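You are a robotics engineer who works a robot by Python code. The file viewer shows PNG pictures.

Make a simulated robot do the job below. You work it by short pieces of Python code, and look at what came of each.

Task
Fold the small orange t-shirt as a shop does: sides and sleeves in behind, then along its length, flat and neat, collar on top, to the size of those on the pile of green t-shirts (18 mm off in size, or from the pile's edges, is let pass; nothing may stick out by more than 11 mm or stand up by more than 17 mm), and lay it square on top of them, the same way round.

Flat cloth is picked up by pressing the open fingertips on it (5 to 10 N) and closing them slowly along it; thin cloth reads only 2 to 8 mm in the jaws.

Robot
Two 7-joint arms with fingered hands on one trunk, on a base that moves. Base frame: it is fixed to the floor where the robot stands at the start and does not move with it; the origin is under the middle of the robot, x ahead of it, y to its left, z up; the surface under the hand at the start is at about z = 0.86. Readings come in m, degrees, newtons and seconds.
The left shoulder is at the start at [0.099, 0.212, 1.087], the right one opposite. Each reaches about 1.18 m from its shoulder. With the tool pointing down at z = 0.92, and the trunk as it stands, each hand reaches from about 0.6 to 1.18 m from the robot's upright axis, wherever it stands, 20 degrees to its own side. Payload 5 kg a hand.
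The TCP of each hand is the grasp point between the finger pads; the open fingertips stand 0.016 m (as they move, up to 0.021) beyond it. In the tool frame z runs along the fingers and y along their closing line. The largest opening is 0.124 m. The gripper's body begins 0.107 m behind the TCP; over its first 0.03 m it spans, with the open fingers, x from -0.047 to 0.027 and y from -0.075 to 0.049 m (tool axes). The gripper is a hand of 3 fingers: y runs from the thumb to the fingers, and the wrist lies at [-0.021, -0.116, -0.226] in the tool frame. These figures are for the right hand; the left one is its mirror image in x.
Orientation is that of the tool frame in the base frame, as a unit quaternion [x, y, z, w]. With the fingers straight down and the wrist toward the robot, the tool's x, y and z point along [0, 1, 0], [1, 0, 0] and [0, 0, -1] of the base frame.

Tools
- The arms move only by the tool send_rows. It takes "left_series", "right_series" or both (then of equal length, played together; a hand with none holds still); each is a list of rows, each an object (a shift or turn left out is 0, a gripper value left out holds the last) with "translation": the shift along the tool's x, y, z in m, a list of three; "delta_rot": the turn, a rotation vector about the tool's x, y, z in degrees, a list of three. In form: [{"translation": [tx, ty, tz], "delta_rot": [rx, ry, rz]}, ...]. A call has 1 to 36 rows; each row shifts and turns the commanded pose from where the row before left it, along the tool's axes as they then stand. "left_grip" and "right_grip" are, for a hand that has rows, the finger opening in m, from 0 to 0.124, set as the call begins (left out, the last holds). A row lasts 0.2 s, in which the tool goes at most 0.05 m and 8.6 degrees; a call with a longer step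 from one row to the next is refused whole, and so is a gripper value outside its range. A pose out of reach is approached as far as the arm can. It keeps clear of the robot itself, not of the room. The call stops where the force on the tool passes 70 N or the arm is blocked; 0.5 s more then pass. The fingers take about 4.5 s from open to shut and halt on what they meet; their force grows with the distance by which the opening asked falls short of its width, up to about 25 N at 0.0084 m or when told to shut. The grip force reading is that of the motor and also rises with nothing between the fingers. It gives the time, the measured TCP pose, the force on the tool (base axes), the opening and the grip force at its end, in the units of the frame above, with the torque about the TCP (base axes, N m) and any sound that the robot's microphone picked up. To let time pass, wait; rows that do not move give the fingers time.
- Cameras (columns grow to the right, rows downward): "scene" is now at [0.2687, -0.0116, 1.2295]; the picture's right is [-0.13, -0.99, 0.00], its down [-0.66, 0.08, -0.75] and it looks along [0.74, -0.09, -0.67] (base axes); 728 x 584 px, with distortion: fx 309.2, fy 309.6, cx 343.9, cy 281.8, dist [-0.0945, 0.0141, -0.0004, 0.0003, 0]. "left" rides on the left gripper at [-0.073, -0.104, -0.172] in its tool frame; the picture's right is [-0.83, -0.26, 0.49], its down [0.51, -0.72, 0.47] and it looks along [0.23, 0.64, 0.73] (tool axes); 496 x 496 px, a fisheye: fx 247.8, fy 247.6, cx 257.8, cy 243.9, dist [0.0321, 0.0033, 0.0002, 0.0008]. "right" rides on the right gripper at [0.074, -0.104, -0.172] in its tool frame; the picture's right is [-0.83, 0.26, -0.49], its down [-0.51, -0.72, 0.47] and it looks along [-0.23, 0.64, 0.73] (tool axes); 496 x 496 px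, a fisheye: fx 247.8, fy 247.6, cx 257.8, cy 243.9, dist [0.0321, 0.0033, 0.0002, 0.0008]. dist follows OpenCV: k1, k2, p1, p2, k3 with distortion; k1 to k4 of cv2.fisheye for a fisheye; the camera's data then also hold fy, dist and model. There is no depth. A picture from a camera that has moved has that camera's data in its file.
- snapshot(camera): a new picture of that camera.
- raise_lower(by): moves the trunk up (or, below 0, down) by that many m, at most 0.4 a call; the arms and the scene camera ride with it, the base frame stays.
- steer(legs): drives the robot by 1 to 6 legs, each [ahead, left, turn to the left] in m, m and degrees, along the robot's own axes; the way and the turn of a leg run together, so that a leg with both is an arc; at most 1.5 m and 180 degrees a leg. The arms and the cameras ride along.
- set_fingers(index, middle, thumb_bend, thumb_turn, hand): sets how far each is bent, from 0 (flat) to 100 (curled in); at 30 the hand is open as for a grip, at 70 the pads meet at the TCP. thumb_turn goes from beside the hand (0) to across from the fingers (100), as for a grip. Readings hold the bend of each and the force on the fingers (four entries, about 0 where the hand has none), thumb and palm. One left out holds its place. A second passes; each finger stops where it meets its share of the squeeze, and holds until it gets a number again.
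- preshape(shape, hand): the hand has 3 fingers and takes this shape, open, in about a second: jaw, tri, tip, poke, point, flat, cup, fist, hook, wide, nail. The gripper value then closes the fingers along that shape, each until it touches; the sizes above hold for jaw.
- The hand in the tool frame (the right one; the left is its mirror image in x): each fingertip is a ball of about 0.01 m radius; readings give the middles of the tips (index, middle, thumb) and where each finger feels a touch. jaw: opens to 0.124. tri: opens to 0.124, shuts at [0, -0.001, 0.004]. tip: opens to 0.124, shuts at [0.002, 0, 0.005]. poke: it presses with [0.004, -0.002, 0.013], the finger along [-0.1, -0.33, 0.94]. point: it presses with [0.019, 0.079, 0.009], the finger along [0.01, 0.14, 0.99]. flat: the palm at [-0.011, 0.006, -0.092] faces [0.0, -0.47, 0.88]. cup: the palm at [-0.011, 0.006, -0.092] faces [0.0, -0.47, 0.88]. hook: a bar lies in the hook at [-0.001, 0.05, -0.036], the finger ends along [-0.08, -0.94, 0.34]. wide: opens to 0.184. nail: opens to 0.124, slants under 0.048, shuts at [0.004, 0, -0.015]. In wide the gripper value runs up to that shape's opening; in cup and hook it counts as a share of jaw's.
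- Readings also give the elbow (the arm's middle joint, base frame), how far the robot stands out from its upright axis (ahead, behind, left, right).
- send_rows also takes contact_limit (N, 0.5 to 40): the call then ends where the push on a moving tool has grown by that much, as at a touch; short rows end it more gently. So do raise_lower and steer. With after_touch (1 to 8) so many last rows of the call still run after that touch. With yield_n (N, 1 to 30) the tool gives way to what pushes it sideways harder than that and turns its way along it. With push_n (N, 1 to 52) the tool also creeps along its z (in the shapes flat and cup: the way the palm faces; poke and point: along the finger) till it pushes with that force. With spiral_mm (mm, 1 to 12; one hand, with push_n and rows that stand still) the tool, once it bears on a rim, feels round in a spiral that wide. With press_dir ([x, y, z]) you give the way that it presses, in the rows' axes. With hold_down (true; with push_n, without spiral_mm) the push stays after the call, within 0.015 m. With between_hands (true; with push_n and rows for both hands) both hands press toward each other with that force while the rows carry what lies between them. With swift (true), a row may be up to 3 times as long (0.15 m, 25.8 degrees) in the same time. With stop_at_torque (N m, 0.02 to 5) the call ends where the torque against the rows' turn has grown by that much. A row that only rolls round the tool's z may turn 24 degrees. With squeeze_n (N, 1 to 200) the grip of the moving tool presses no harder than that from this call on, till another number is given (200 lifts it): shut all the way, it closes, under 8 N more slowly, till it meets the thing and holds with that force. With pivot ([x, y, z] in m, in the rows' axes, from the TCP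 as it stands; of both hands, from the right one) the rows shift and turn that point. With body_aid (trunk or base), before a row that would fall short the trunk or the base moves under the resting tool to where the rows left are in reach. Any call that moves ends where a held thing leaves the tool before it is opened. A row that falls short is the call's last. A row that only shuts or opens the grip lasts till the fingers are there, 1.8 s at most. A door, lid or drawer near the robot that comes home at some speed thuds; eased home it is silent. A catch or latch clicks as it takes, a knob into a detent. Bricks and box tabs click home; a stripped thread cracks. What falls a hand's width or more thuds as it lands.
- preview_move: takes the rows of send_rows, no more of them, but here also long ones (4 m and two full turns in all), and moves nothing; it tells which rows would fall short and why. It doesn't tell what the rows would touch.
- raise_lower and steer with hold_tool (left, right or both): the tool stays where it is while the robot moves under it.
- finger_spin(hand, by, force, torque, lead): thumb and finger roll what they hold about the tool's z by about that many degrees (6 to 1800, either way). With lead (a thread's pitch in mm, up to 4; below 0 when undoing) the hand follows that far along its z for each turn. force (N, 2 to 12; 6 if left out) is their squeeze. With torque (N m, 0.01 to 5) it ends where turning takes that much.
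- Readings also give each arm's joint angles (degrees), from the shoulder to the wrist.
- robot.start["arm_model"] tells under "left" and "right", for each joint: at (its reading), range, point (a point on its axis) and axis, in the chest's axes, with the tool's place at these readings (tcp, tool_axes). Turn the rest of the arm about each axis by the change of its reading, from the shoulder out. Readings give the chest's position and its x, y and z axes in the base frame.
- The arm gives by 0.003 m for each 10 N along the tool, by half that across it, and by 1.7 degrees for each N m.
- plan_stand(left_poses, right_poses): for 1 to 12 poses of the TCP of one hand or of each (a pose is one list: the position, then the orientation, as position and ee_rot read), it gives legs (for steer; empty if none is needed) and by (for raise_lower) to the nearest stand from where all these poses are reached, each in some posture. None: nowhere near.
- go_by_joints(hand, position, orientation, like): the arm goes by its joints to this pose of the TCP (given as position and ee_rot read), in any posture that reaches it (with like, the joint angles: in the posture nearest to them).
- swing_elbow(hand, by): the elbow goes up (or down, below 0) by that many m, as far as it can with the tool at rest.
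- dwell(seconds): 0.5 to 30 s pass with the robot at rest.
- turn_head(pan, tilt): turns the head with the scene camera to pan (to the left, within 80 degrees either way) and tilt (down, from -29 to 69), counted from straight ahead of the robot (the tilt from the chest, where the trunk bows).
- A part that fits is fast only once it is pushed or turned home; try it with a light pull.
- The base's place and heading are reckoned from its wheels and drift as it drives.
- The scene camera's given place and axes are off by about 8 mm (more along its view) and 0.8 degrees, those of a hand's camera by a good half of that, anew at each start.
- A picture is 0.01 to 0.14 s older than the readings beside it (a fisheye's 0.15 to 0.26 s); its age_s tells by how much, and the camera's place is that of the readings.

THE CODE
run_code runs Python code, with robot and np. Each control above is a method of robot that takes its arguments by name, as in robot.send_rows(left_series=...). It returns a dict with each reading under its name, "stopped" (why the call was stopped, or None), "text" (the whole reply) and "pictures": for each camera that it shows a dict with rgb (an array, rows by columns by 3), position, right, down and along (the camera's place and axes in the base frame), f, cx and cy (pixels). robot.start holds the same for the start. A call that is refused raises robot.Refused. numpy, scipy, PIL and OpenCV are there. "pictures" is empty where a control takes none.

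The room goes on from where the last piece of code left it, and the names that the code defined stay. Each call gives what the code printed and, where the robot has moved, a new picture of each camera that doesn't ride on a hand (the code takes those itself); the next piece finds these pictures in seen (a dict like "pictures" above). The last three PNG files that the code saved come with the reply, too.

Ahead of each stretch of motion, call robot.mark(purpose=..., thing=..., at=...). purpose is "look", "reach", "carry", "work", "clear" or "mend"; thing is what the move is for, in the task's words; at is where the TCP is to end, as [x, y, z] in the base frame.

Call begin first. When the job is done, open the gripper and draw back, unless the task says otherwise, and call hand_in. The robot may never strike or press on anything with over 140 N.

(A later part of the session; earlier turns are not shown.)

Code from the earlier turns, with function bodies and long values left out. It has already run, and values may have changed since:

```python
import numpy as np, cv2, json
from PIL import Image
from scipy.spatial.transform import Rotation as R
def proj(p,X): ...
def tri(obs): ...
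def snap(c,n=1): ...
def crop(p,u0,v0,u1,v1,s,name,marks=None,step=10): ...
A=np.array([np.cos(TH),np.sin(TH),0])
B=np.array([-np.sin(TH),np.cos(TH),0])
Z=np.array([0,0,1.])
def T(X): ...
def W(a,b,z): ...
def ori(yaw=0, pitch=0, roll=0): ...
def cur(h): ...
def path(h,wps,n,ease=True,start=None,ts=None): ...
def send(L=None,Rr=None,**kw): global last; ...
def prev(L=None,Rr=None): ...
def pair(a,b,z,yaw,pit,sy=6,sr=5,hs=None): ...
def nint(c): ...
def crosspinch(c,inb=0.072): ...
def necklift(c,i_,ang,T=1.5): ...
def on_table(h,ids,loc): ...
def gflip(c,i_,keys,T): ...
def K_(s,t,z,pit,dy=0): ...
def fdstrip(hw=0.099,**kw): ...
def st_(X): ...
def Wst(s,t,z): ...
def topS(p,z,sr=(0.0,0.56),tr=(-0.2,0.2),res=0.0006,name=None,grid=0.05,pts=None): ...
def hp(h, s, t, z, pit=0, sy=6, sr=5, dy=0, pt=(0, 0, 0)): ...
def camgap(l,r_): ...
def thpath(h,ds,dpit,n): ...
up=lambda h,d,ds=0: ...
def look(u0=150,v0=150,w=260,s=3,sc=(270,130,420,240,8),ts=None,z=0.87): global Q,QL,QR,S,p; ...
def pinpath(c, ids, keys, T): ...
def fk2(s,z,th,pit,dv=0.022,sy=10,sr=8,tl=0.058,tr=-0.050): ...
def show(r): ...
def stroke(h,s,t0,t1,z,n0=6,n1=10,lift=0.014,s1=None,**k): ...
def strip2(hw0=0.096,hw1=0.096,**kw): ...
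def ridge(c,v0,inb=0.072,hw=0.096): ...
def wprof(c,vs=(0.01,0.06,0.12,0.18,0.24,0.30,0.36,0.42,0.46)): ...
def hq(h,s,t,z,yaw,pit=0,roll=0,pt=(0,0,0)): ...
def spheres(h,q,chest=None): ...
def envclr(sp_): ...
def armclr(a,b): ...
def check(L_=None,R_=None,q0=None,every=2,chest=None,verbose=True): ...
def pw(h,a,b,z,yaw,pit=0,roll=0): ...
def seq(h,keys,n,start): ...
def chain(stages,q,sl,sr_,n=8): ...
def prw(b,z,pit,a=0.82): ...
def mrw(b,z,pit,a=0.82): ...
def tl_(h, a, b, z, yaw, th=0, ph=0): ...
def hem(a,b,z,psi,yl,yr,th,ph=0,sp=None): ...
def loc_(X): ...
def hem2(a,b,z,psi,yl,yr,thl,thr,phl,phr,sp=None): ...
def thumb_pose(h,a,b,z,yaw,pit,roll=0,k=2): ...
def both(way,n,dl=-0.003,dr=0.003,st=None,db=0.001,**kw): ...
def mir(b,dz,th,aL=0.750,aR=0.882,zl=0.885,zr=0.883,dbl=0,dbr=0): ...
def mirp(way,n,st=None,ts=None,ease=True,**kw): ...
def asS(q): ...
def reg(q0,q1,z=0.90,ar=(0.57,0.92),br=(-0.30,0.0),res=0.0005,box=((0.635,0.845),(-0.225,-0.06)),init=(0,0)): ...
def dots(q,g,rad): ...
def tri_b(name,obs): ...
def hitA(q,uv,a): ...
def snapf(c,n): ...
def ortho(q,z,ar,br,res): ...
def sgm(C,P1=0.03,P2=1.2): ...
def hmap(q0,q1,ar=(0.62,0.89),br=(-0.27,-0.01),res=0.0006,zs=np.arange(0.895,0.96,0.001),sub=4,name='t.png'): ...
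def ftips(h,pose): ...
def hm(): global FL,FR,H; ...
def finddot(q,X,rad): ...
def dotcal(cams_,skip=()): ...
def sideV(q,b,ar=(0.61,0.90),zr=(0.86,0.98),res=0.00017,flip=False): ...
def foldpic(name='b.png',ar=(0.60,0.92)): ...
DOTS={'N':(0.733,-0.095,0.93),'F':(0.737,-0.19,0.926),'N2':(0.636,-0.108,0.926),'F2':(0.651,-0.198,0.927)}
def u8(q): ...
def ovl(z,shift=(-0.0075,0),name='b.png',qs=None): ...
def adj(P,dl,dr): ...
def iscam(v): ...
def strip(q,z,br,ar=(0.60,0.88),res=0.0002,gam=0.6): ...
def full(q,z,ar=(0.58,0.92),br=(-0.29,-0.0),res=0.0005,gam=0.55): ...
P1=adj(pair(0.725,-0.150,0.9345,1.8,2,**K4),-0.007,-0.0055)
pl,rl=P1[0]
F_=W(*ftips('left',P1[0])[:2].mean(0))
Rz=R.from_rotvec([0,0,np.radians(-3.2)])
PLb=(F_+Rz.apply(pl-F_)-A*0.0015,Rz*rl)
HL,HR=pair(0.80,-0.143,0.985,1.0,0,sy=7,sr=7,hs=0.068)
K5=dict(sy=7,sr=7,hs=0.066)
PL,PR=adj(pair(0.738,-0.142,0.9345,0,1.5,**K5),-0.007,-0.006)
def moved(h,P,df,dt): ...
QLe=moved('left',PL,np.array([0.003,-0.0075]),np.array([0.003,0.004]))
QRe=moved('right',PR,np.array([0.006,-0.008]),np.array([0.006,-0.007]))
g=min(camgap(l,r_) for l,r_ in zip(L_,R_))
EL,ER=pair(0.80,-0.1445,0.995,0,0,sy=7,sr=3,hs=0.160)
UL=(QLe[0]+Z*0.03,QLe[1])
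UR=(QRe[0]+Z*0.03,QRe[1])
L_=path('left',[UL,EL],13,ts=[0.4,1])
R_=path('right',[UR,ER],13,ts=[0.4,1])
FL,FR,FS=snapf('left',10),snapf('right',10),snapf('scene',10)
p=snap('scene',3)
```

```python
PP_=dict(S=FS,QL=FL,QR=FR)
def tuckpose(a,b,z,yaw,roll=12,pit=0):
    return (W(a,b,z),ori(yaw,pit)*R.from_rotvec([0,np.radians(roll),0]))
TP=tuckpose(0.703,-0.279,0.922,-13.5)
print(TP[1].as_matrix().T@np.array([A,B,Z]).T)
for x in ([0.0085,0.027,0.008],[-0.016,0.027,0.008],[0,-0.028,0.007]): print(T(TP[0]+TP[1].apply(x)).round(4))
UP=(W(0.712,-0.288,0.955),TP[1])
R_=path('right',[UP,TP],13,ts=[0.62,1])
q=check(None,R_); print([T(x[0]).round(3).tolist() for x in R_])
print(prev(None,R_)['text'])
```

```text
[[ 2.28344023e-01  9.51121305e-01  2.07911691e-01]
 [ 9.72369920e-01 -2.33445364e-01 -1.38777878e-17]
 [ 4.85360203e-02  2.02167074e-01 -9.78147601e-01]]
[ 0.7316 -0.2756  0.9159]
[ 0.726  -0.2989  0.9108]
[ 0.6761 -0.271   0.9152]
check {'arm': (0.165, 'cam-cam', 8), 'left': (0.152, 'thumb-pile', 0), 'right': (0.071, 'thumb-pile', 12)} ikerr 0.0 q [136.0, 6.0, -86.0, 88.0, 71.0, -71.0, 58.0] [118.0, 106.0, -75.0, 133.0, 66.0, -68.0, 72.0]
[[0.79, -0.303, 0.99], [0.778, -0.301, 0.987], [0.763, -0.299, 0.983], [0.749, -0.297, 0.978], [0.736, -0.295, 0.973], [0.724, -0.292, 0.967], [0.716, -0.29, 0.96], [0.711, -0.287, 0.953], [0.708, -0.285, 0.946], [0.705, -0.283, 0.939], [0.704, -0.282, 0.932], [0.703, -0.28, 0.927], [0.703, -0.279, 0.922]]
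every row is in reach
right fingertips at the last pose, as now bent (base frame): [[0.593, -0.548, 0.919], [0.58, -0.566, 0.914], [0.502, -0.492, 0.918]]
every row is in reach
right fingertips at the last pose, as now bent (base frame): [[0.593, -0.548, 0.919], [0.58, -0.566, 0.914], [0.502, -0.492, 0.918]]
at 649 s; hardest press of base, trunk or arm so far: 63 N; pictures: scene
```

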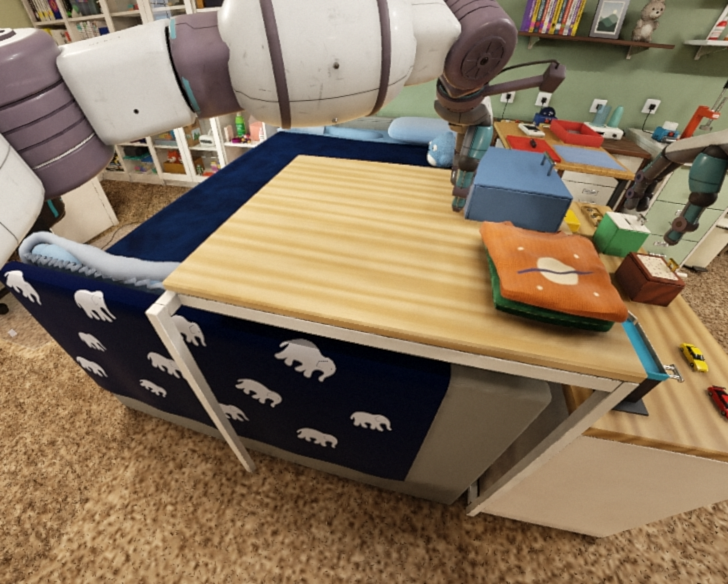

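```python
robot.mark(purpose='reach',thing='orange t-shirt',at=[float(x) for x in TP[0]])
r=send(None,R_+[TP]*2,right_grip=0.036)
print(ftips('right',cur('right')).round(4))
FR,FS=snapf('right',6),snapf('scene',6)
crop(dict(rgb=u8(FR['rgb'])) if 'u8' in globals() else FR,150,200,400,450,5,'a.png')
p=snap('scene',3); crop(p,520,200,700,350,8,'s.png')
```

```text
t 652.5 stopped None
left T [0.8003 0.0152 0.9972] z [-0.   -0.05 -1.  ] y [ 0.99 -0.13  0.  ] F [ 0.5  0.4 -0.5] gap 0.0867 gf 0.0 ff [0.0, 0.1, 0.0, 0.0, 0.1, 0.0]
right T [ 0.7033 -0.2796  0.9221] z [ 0.05  0.2  -0.98] y [ 0.97 -0.23  0.  ] F [0.3 0.3 0.1] gap 0.0362 gf 0.0 ff [0.0, 0.0, 0.0, 0.1, 0.0, 0.0]
  elbows [0.442 0.428 1.173] [ 0.26  -0.629  1.109] j [137.0, 6.0, -86.0, 88.0, 71.0, -71.0, 58.0] [117.0, 106.0, -75.0, 133.0, 67.0, -68.0, 72.0]
[[ 0.7313 -0.277   0.9185]
 [ 0.7262 -0.2993  0.9144]
 [ 0.6753 -0.2721  0.9189]]
Traceback (most recent call last):
  File "code271", line 5, in <module>
    crop(dict(rgb=u8(FR['rgb'])) if 'u8' in globals() else FR,150,200,400,450,5,'a.png')
                  ~~^^^^^^^^^^^
  File "code251", line 3, in u8
    q=dict(q); q['rgb']=np.clip(q['rgb'],0,255).round().astype(np.uint8); return q
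ValueError: dictionary update sequence element #0 has length 496; 2 is required
at 653 s; hardest press of base, trunk or arm so far: 63 N; pictures: scene
```

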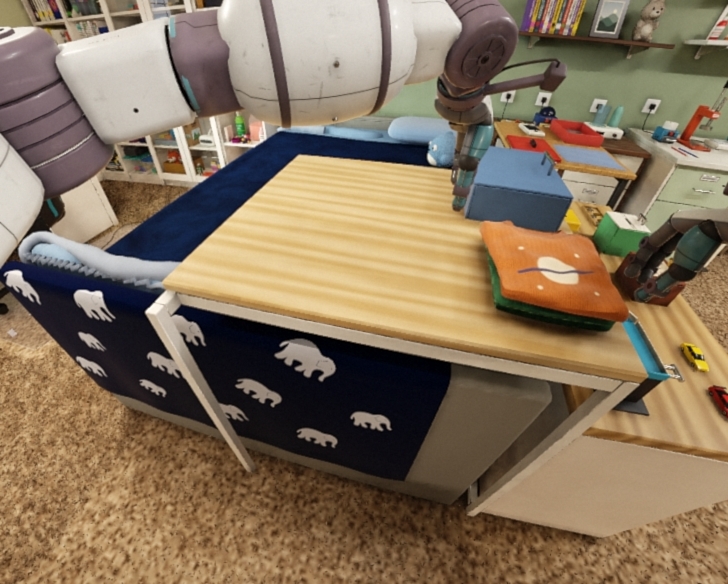

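```python
crop(u8(FR),150,170,430,450,4,'a.png')
p=snap('scene',3); crop(p,520,200,700,350,8,'s.png')
Image.fromarray(np.hstack([strip(FR,0.912,(-0.31,-0.20),ar=(0.60,0.86)),strip(FR,0.92,(-0.31,-0.20),ar=(0.60,0.86))])).save('b.png')
print(T(np.array(FR['position'])))
for x in ftips('right',cur('right')): print(proj(FR,W(*x)).round(1),proj(FS,W(*x)).round(1))
```

```text
[ 0.61014362 -0.22024241  1.11214516]
[[256.6 272. ]] [[626.2 274.1]]
[[276.9 282.9]] [[639.4 280.2]]
[[248.3 328. ]] [[637.6 295.8]]
at 653 s; hardest press of base, trunk or arm so far: 63 N; pictures: a.png, s.png, b.png
```

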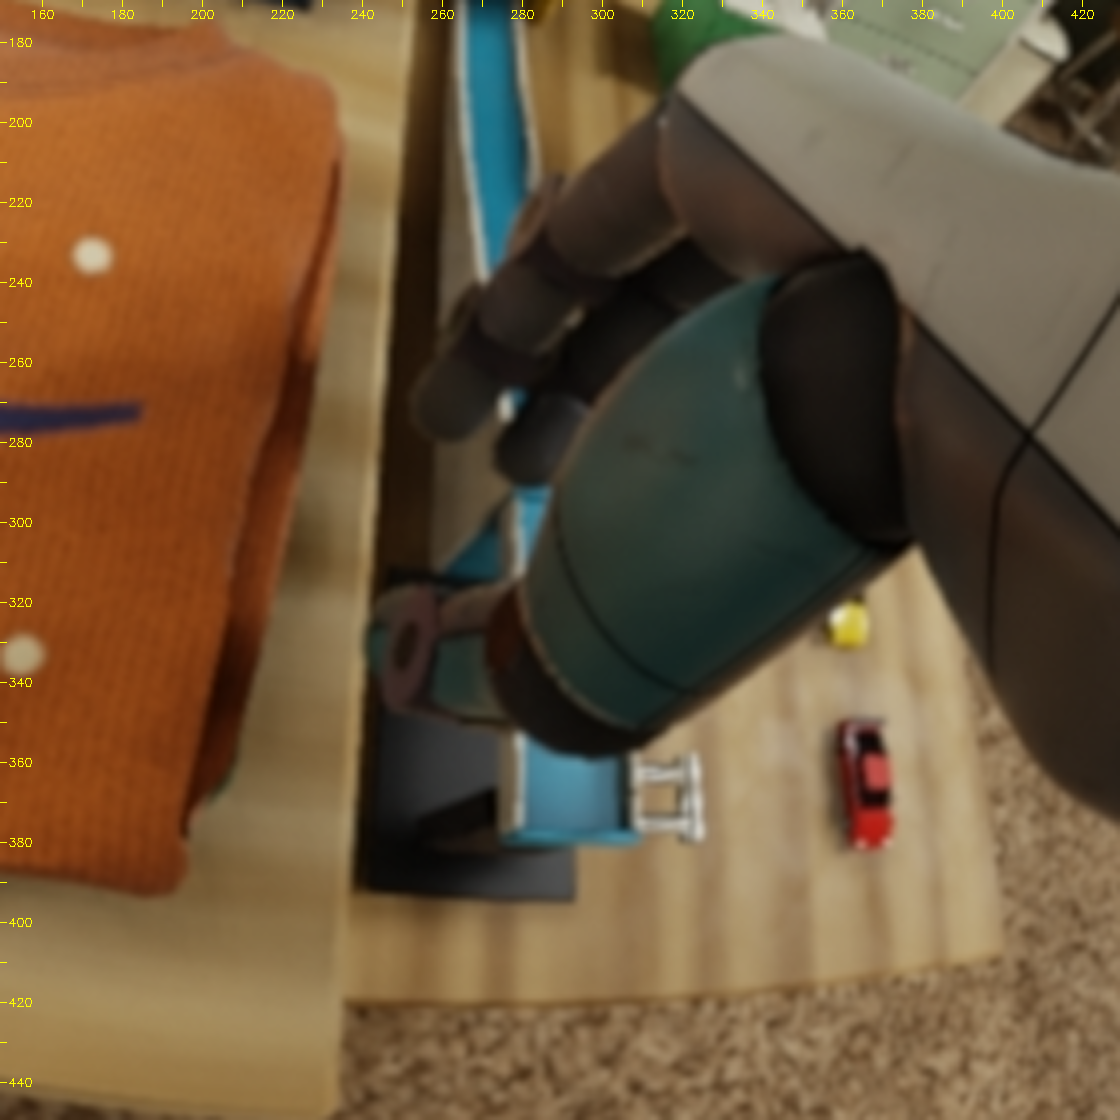

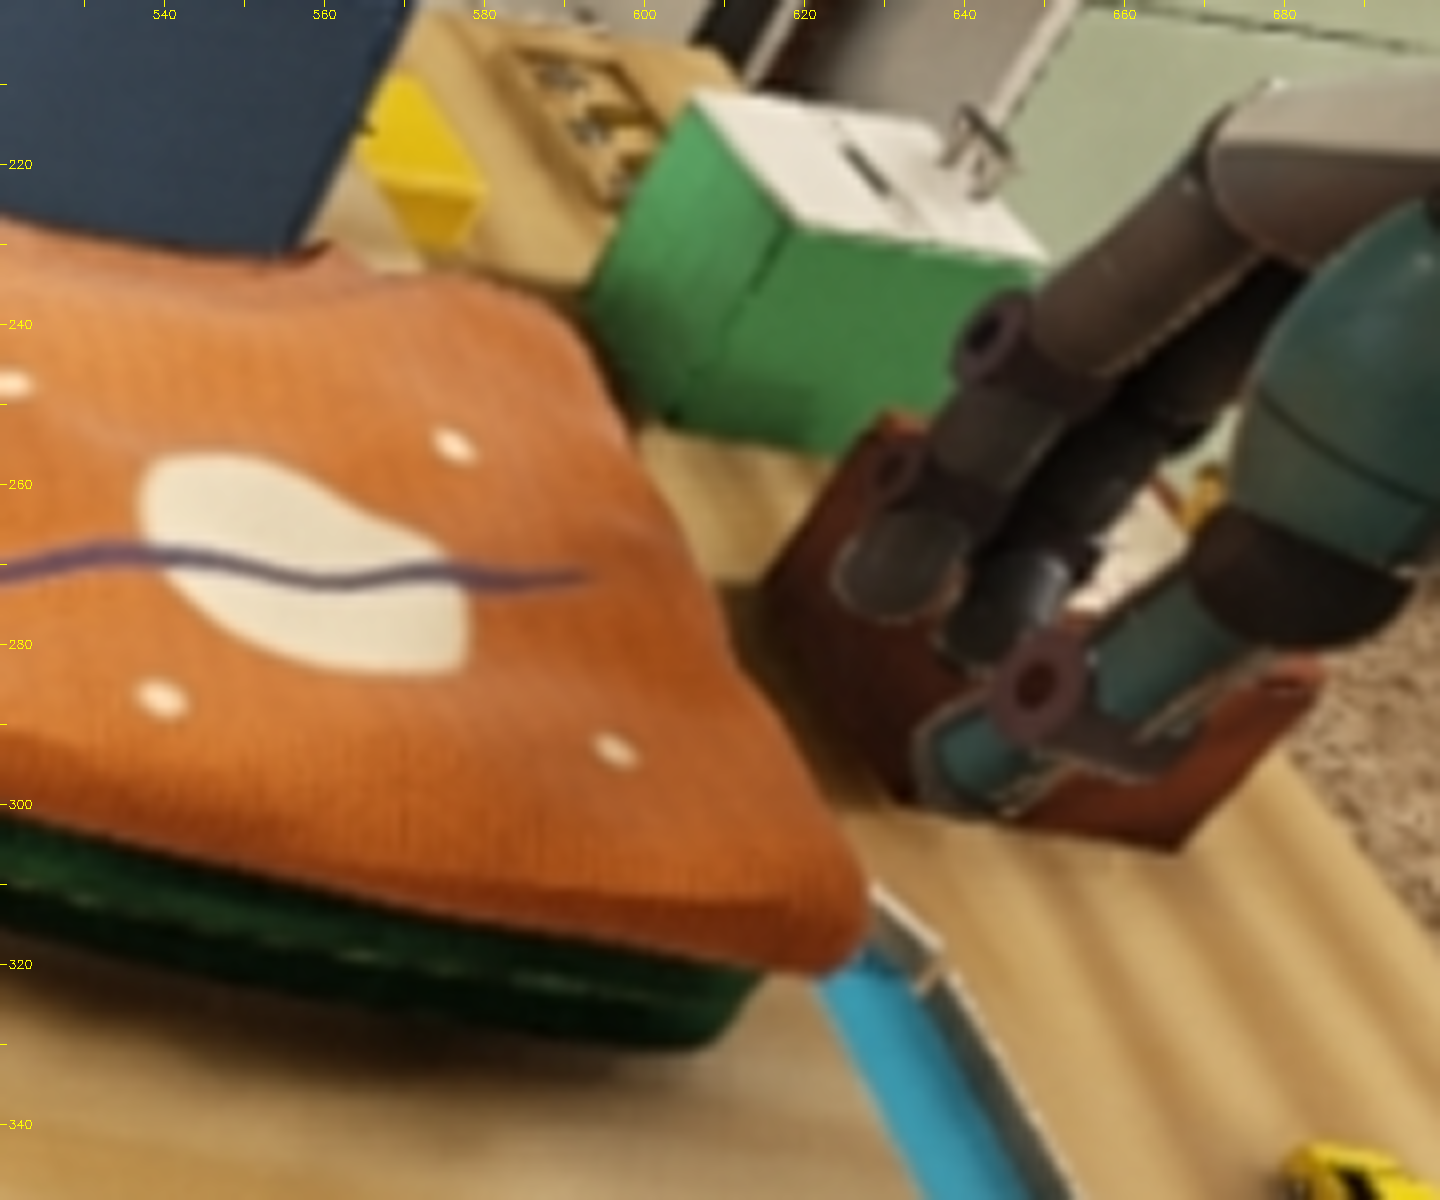

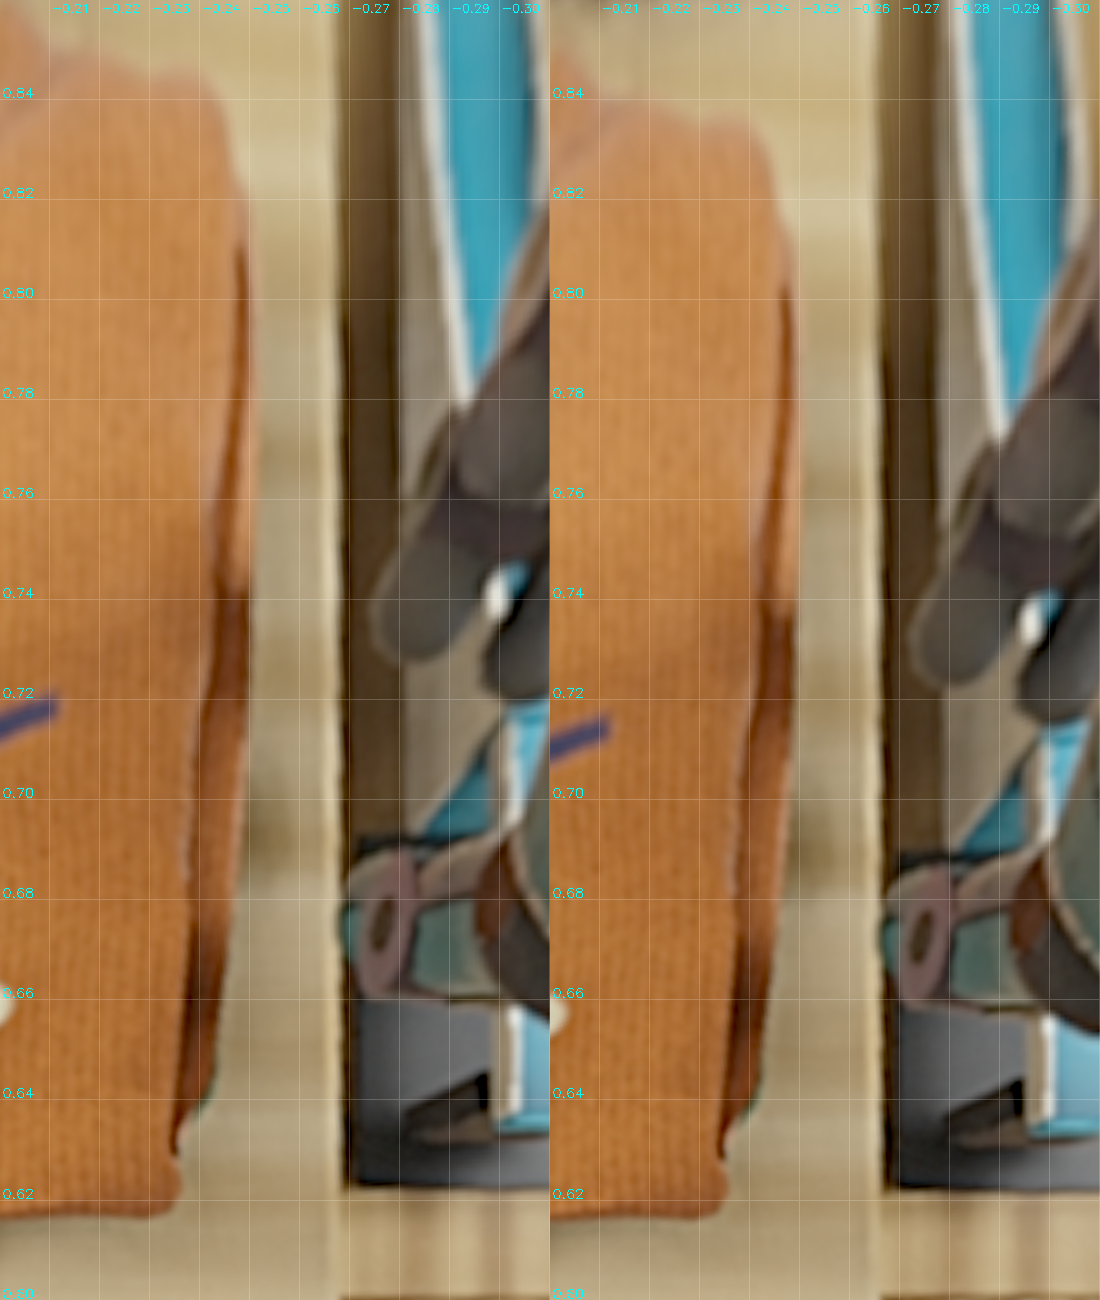

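```python
X,e=tri([(FR,np.array([261.,270.5])),(FS,np.array([630.8,270.2]))]); print(T(X).round(4),e)
X,e=tri([(FR,np.array([250.,329.])),(FS,np.array([640.5,294.0]))]); print(T(X).round(4),e)
dotcal(dict(S=FS,R=FR))
```

```text
[ 0.7275 -0.2774  0.9295] [array([-0.4, -0.6]), array([0.4, 0.3])]
[ 0.6726 -0.2719  0.9249] [array([-0.1, -0. ]), array([0.1, 0.1])]
N [ 0.7377 -0.0959  0.9323] h 28.3 {'S': [0.1, 0.3], 'R': [-0.1, -0.5]}
F [ 0.7467 -0.1927  0.9293] h 25.3 {'S': [0.1, 0.3], 'R': [-0.2, -0.5]}
N2 [ 0.6419 -0.1092  0.9291] h 25.1 {'S': [0.2, 0.3], 'R': [-0.2, -0.5]}
F2 [ 0.6563 -0.1991  0.9239] h 19.9 {'S': [0.2, 0.2], 'R': [-0.2, -0.3]}
{'S': array([-0.14, -0.26]), 'R': array([0.2 , 0.45])}
at 653 s; hardest press of base, trunk or arm so far: 63 N; pictures: none, as the robot has not moved
```

```python
M_=(W(0.703,-0.268,0.9153),TP[1]); E_=(W(0.7035,-0.2495,0.915),TP[1])
robot.mark(purpose='work',thing='orange t-shirt',at=[float(x) for x in E_[0]])
r=send(None,path('right',[M_,E_],10,ts=[0.35,1])+[E_]*2)
FR,FS=snapf('right',6),snapf('scene',6)
crop(u8(FR),150,170,430,450,4,'a.png')
p=snap('scene',3); crop(p,450,180,680,360,6,'s.png')
Image.fromarray(np.hstack([strip(FR,0.912,(-0.31,-0.20),ar=(0.60,0.86)),strip(FR,0.92,(-0.31,-0.20),ar=(0.60,0.86))])).save('b.png')
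```

```text
t 655.0 stopped None
left T [0.8002 0.0151 0.9972] z [-0.   -0.05 -1.  ] y [ 0.99 -0.13  0.  ] F [ 0.3  0.3 -0.2] gap 0.0867 gf 0.0 ff [0.0, 0.0, 0.1, 0.0, 0.0, 0.0]
right T [ 0.7025 -0.2497  0.9155] z [ 0.05  0.2  -0.98] y [ 0.97 -0.23  0.  ] F [ 0.4  0.2 -0.1] gap 0.0362 gf 0.1 ff [0.1, 0.0, 0.0, 0.1, 0.0, 0.0]
  elbows [0.442 0.428 1.173] [ 0.285 -0.625  1.107] j [137.0, 6.0, -86.0, 88.0, 71.0, -71.0, 58.0] [116.0, 103.0, -74.0, 134.0, 64.0, -70.0, 76.0]
at 659 s; hardest press of base, trunk or arm so far: 63 N; pictures: scene, a.png, s.png, b.png
```

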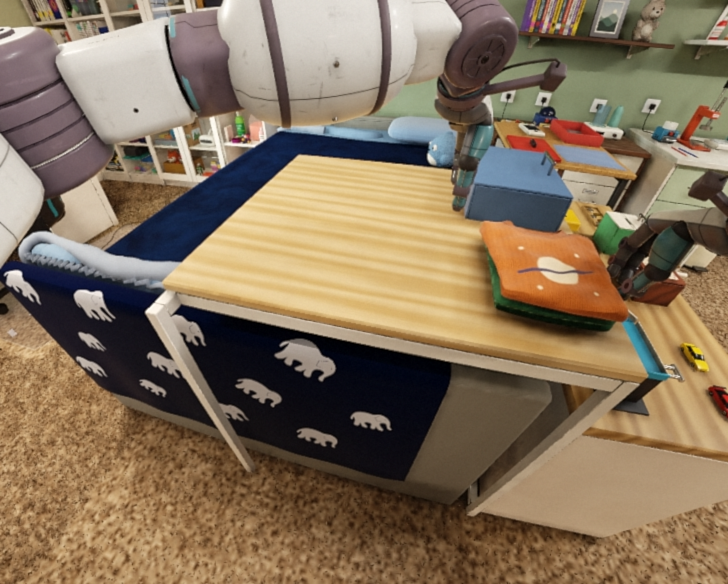

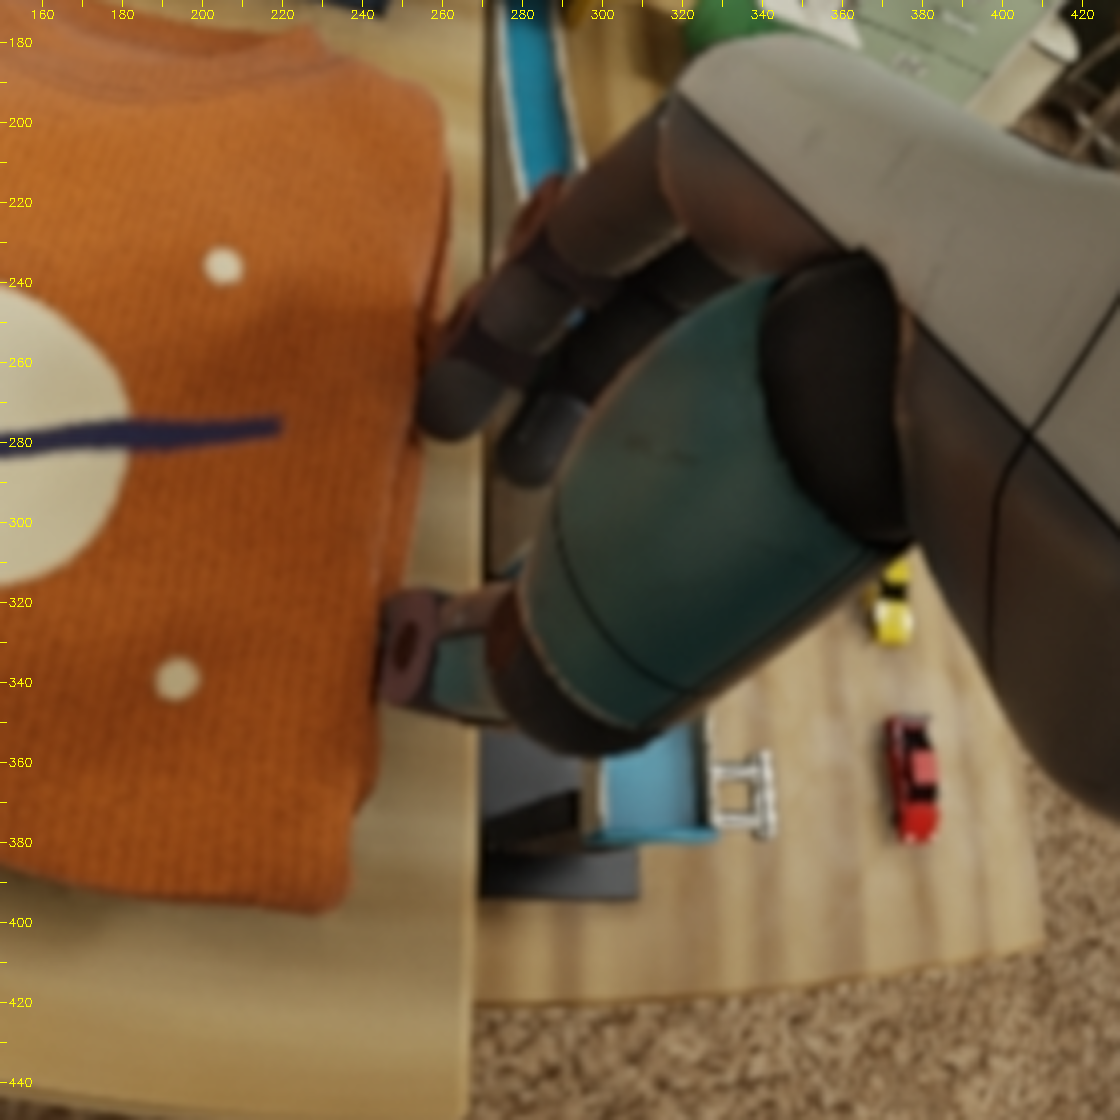

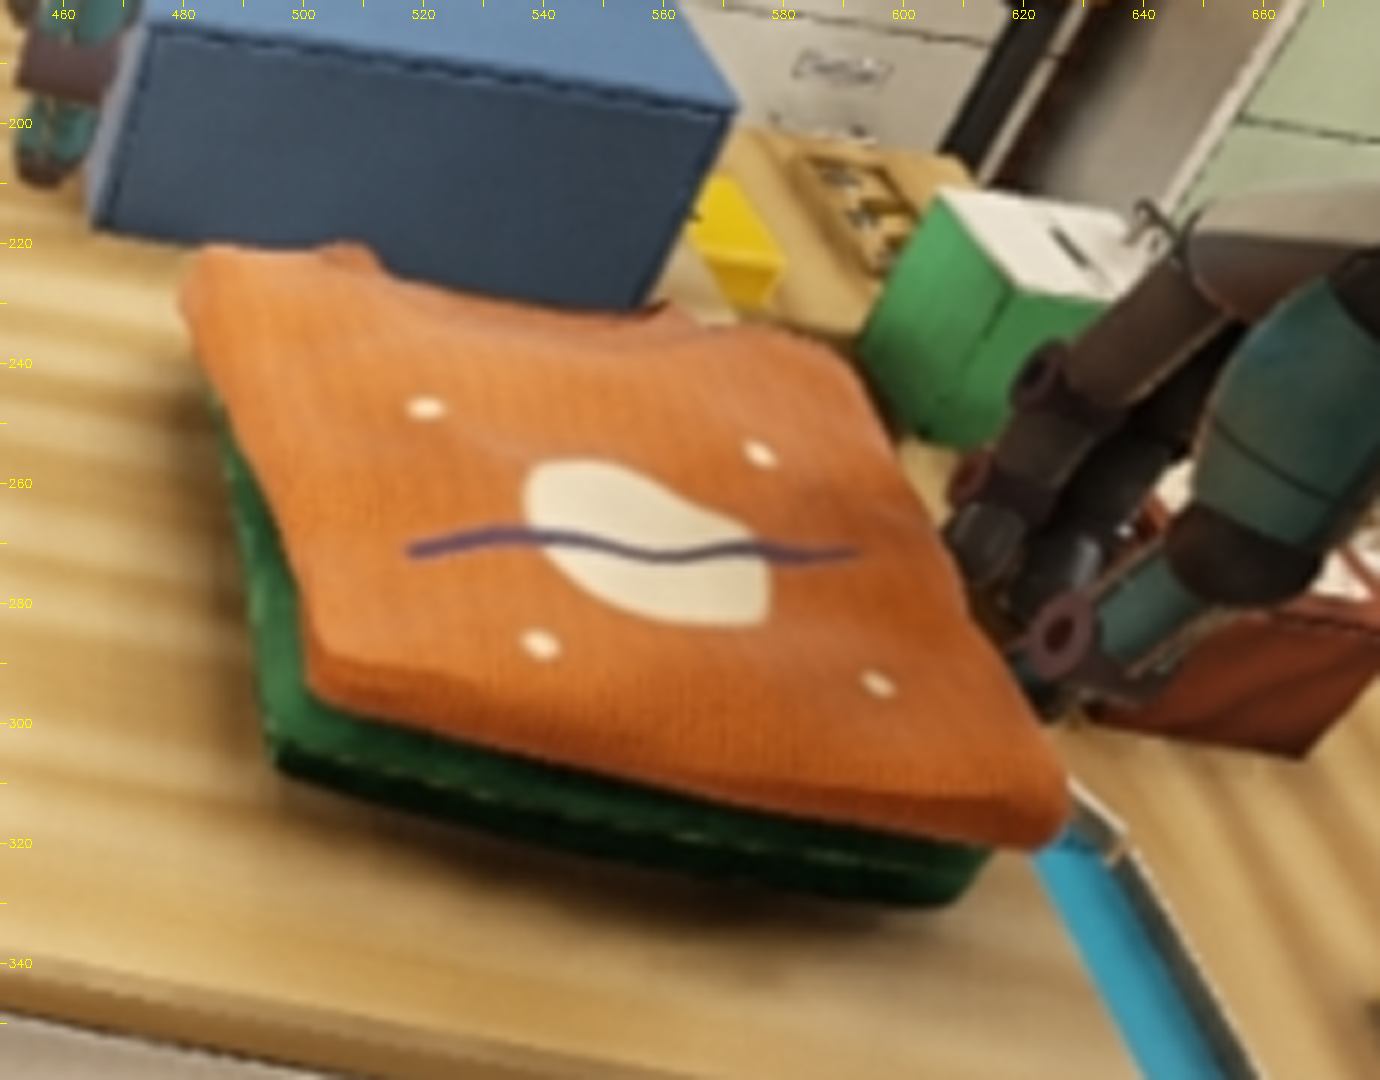

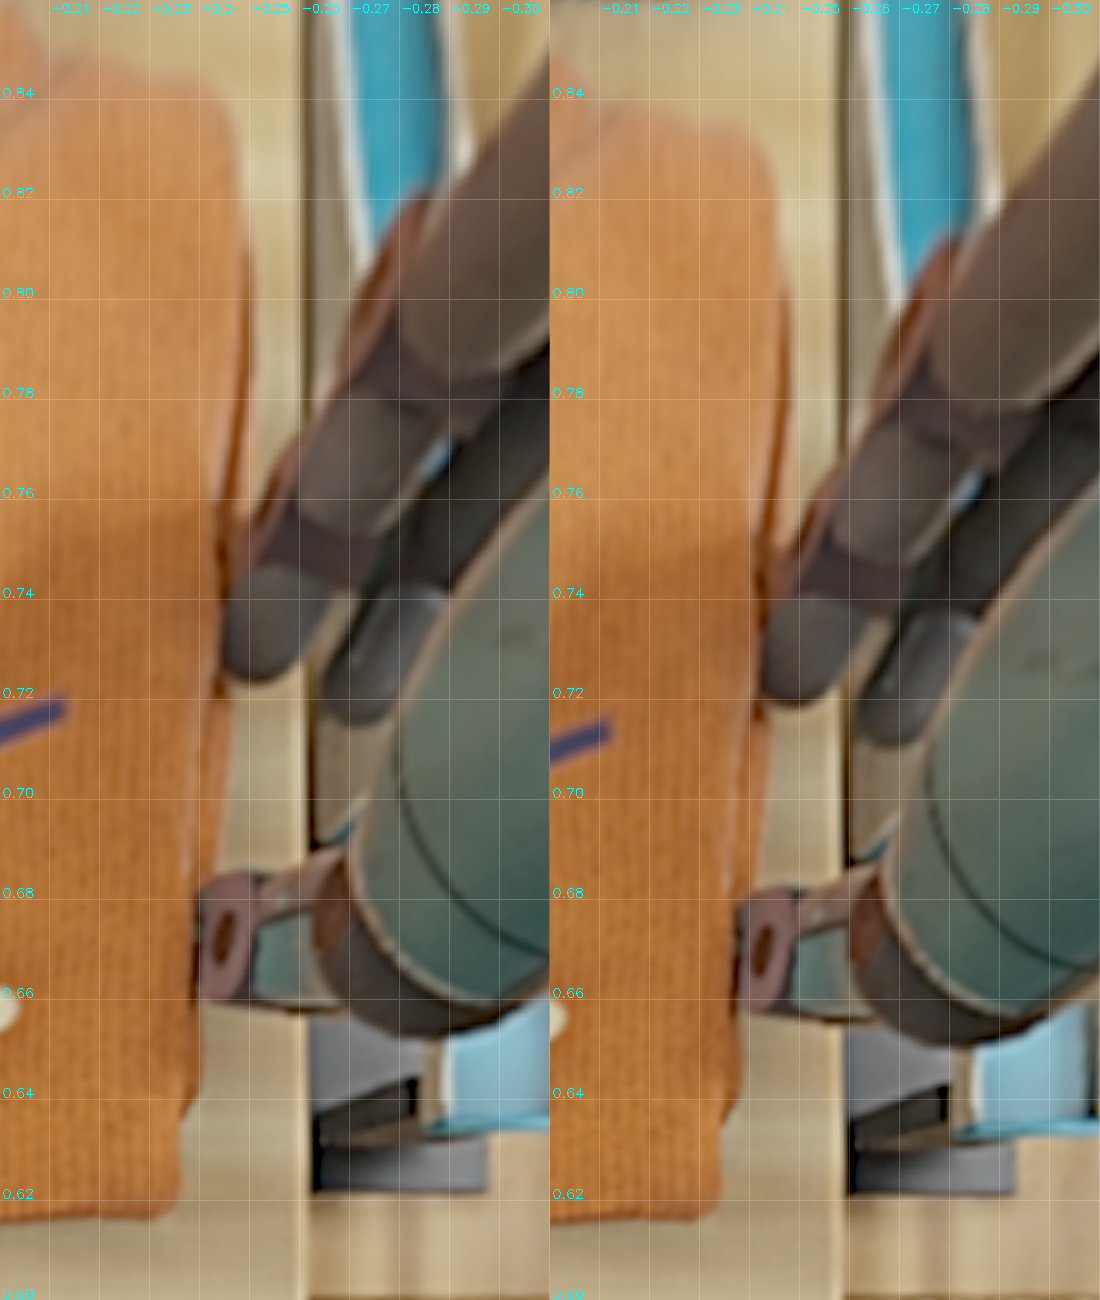

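```python
E2=tuckpose(0.7035,-0.2450,0.9122,-11)
r=send(None,path('right',[(W(0.7035,-0.249,0.9128),TP[1]),E2],5,ts=[0.45,1])+[E2]*3)
FR,FS=snapf('right',6),snapf('scene',6)
p=snap('scene',3); crop(p,450,180,680,360,6,'s.png')
Image.fromarray(np.hstack([strip(FR,0.912,(-0.31,-0.20),ar=(0.60,0.86)),strip(FR,0.92,(-0.31,-0.20),ar=(0.60,0.86))])).save('b.png')
```

```text
t 664.9 stopped None
left T [0.7996 0.0149 0.9976] z [-0.   -0.05 -1.  ] y [ 0.99 -0.13  0.  ] F [ 0.5  0.5 -0.6] gap 0.0867 gf 0.0 ff [0.1, 0.0, 0.0, 0.0, 0.2, 0.0]
right T [ 0.7033 -0.2465  0.9148] z [ 0.03  0.2  -0.98] y [ 0.98 -0.19 -0.01] F [-0.8 -4.   7.4] gap 0.0346 gf 0.0 ff [0.0, 0.0, 0.1, 0.0, 0.1, 0.0]
  elbows [0.442 0.428 1.173] [ 0.288 -0.624  1.102] j [137.0, 6.0, -86.0, 88.0, 71.0, -71.0, 58.0] [118.0, 102.0, -76.0, 134.0, 66.0, -69.0, 73.0]
at 665 s; hardest press of base, trunk or arm so far: 63 N; pictures: scene, s.png, b.png
```

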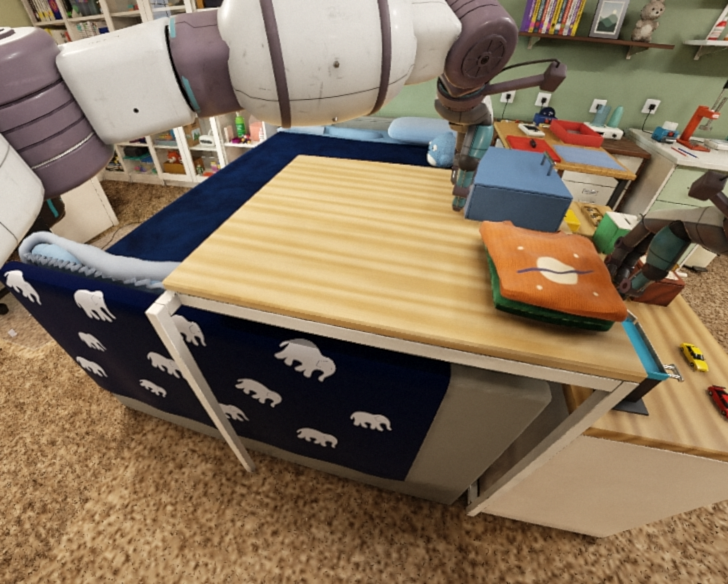

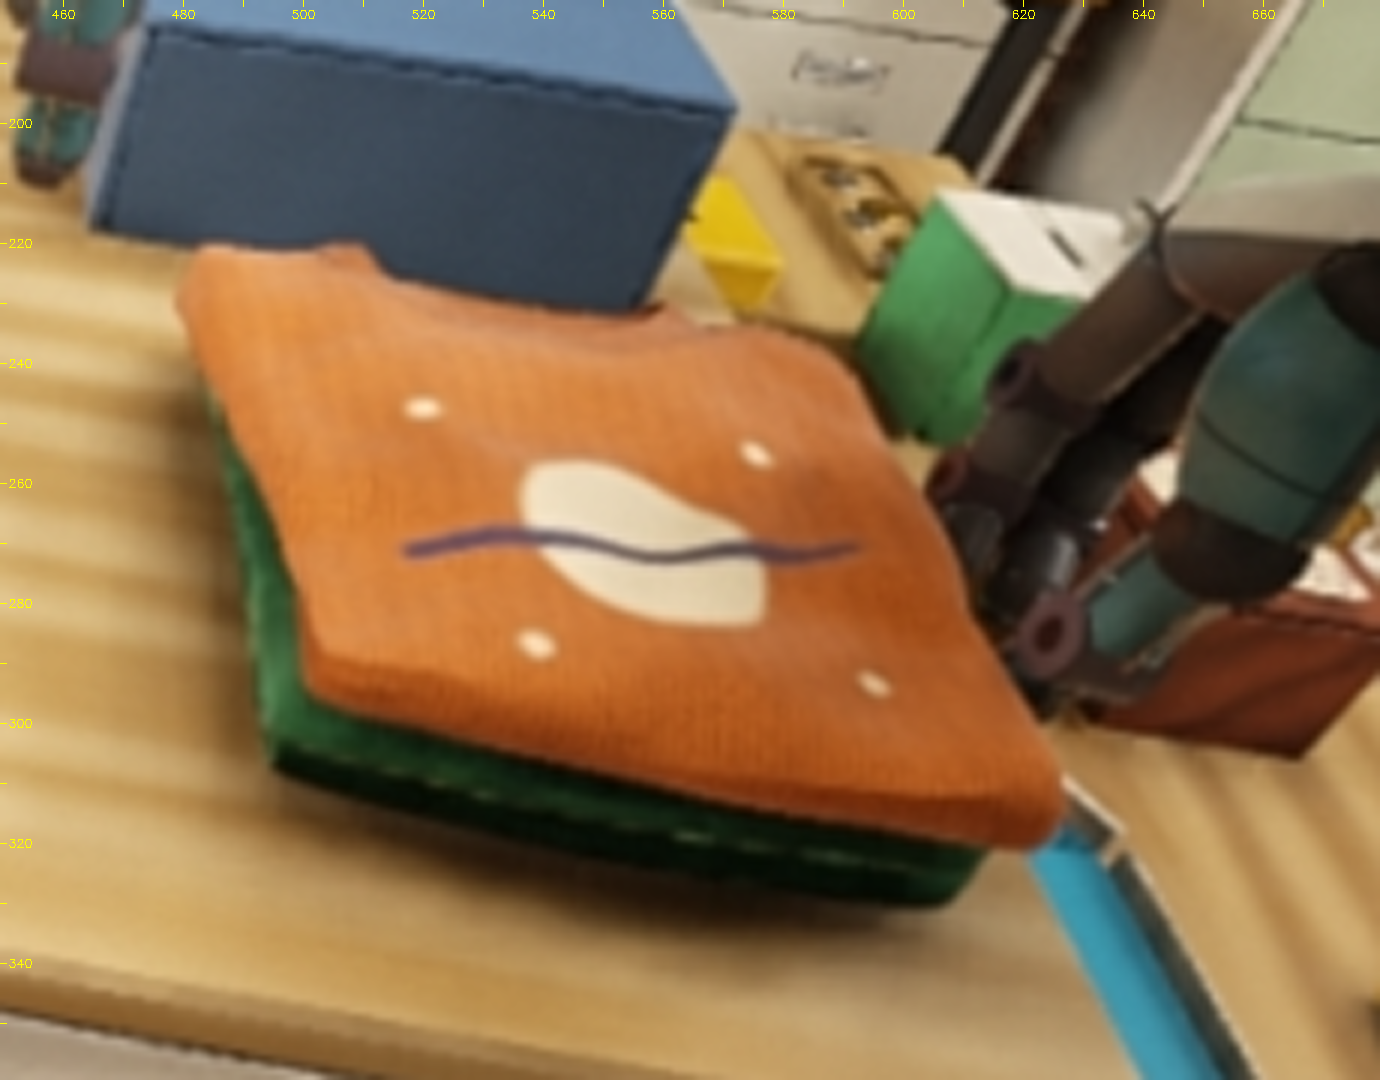

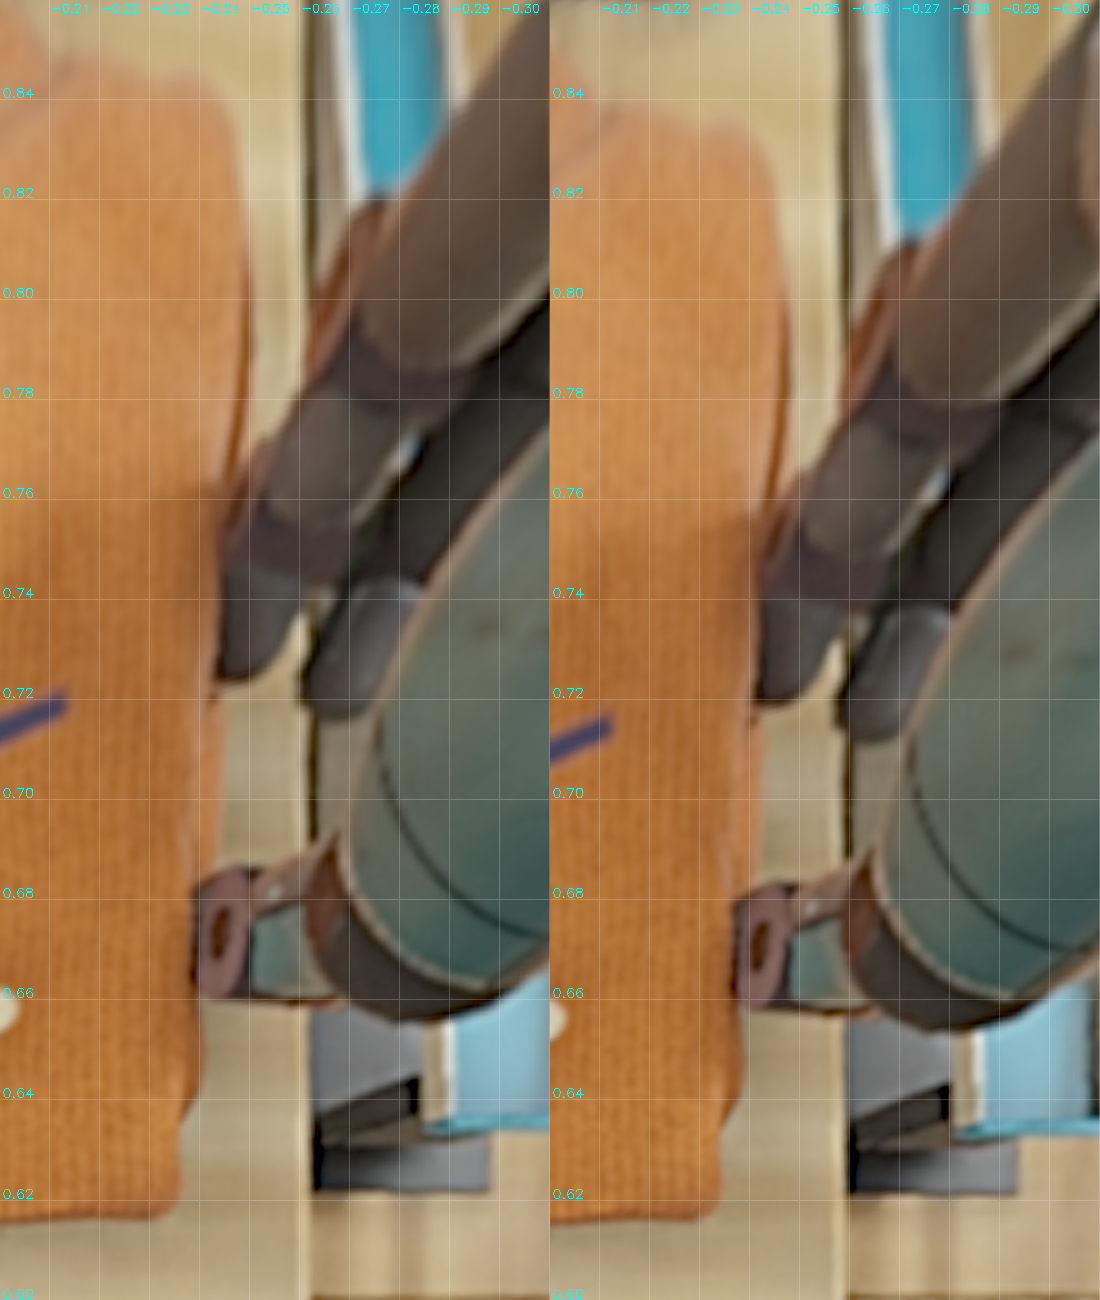

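```python
U1=(W(0.7035,-0.2465,0.9168),E2[1]); U2=(W(0.704,-0.272,0.920),E2[1]); U3=(W(0.73,-0.295,0.962),E2[1])
ER2=(W(0.795,-0.304,0.995),ER[1])
R_=path('right',[U1],2)+path('right',[U2,U3,ER2],13,ts=[0.32,0.62,1],start=U1)
check(None,R_)
robot.mark(purpose='clear',thing='orange t-shirt',at=[float(x) for x in ER2[0]])
r=send(None,R_+[ER2])
FL,FR,FS=snapf('left',10),snapf('right',10),snapf('scene',10)
dotcal(dict(S=FS,L=FL,R=FR)); ovl(0.918)
Image.fromarray(np.hstack([strip(FL,0.912,(-0.10,-0.01)),strip(FR,0.912,(-0.29,-0.20)),strip(PP_['QR'],0.912,(-0.29,-0.20))])).save('a.png')
p=snap('scene',3); crop(p,450,180,680,360,6,'s.png')
```

```text
check {'arm': (0.145, 'cam-cam', 0), 'left': (0.152, 'thumb-pile', 0), 'right': (0.06, 'thumb-pile', 0)} ikerr 0.0 q [137.0, 6.0, -86.0, 88.0, 71.0, -71.0, 58.0] [122.0, 95.0, -69.0, 114.0, 79.0, -73.0, 36.0]
t 668.6 stopped None
left T [0.8    0.015  0.9973] z [-0.   -0.05 -1.  ] y [ 0.99 -0.13  0.  ] F [ 0.6  0.8 -0.3] gap 0.0867 gf 0.0 ff [0.0, 0.1, 0.0, 0.1, 0.0, 0.0]
right T [ 0.795  -0.3024  0.9933] z [ 0.    0.06 -1.  ] y [0.99 0.11 0.01] F [0.2 0.5 0.1] gap 0.0362 gf 0.1 ff [0.0, 0.1, 0.0, 0.1, 0.0, 0.0]
  elbows [0.442 0.428 1.173] [ 0.341 -0.607  1.101] j [137.0, 6.0, -86.0, 88.0, 71.0, -71.0, 58.0] [118.0, 96.0, -66.0, 114.0, 78.0, -72.0, 37.0]
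N [ 0.7409 -0.0933  0.9337] h 29.7 {'S': [0.5, -0.4], 'L': [-1.6, 0.4], 'R': [-0.1, 1.3]}
F [ 0.7484 -0.1901  0.9302] h 26.2 {'S': [0.3, -0.5], 'L': [-1.0, 0.3], 'R': [-0.1, 1.3]}
N2 missing
F2 [ 0.6579 -0.1942  0.9238] h 19.8 {'S': [-0.4, -0.3], 'R': [0.2, 0.7]}
{'S': array([-0.13,  0.4 ]), 'L': array([ 1.31, -0.33]), 'R': array([ 0. , -1.1])}
at 669 s; hardest press of base, trunk or arm so far: 63 N; pictures: scene, b.png, a.png, s.png
```

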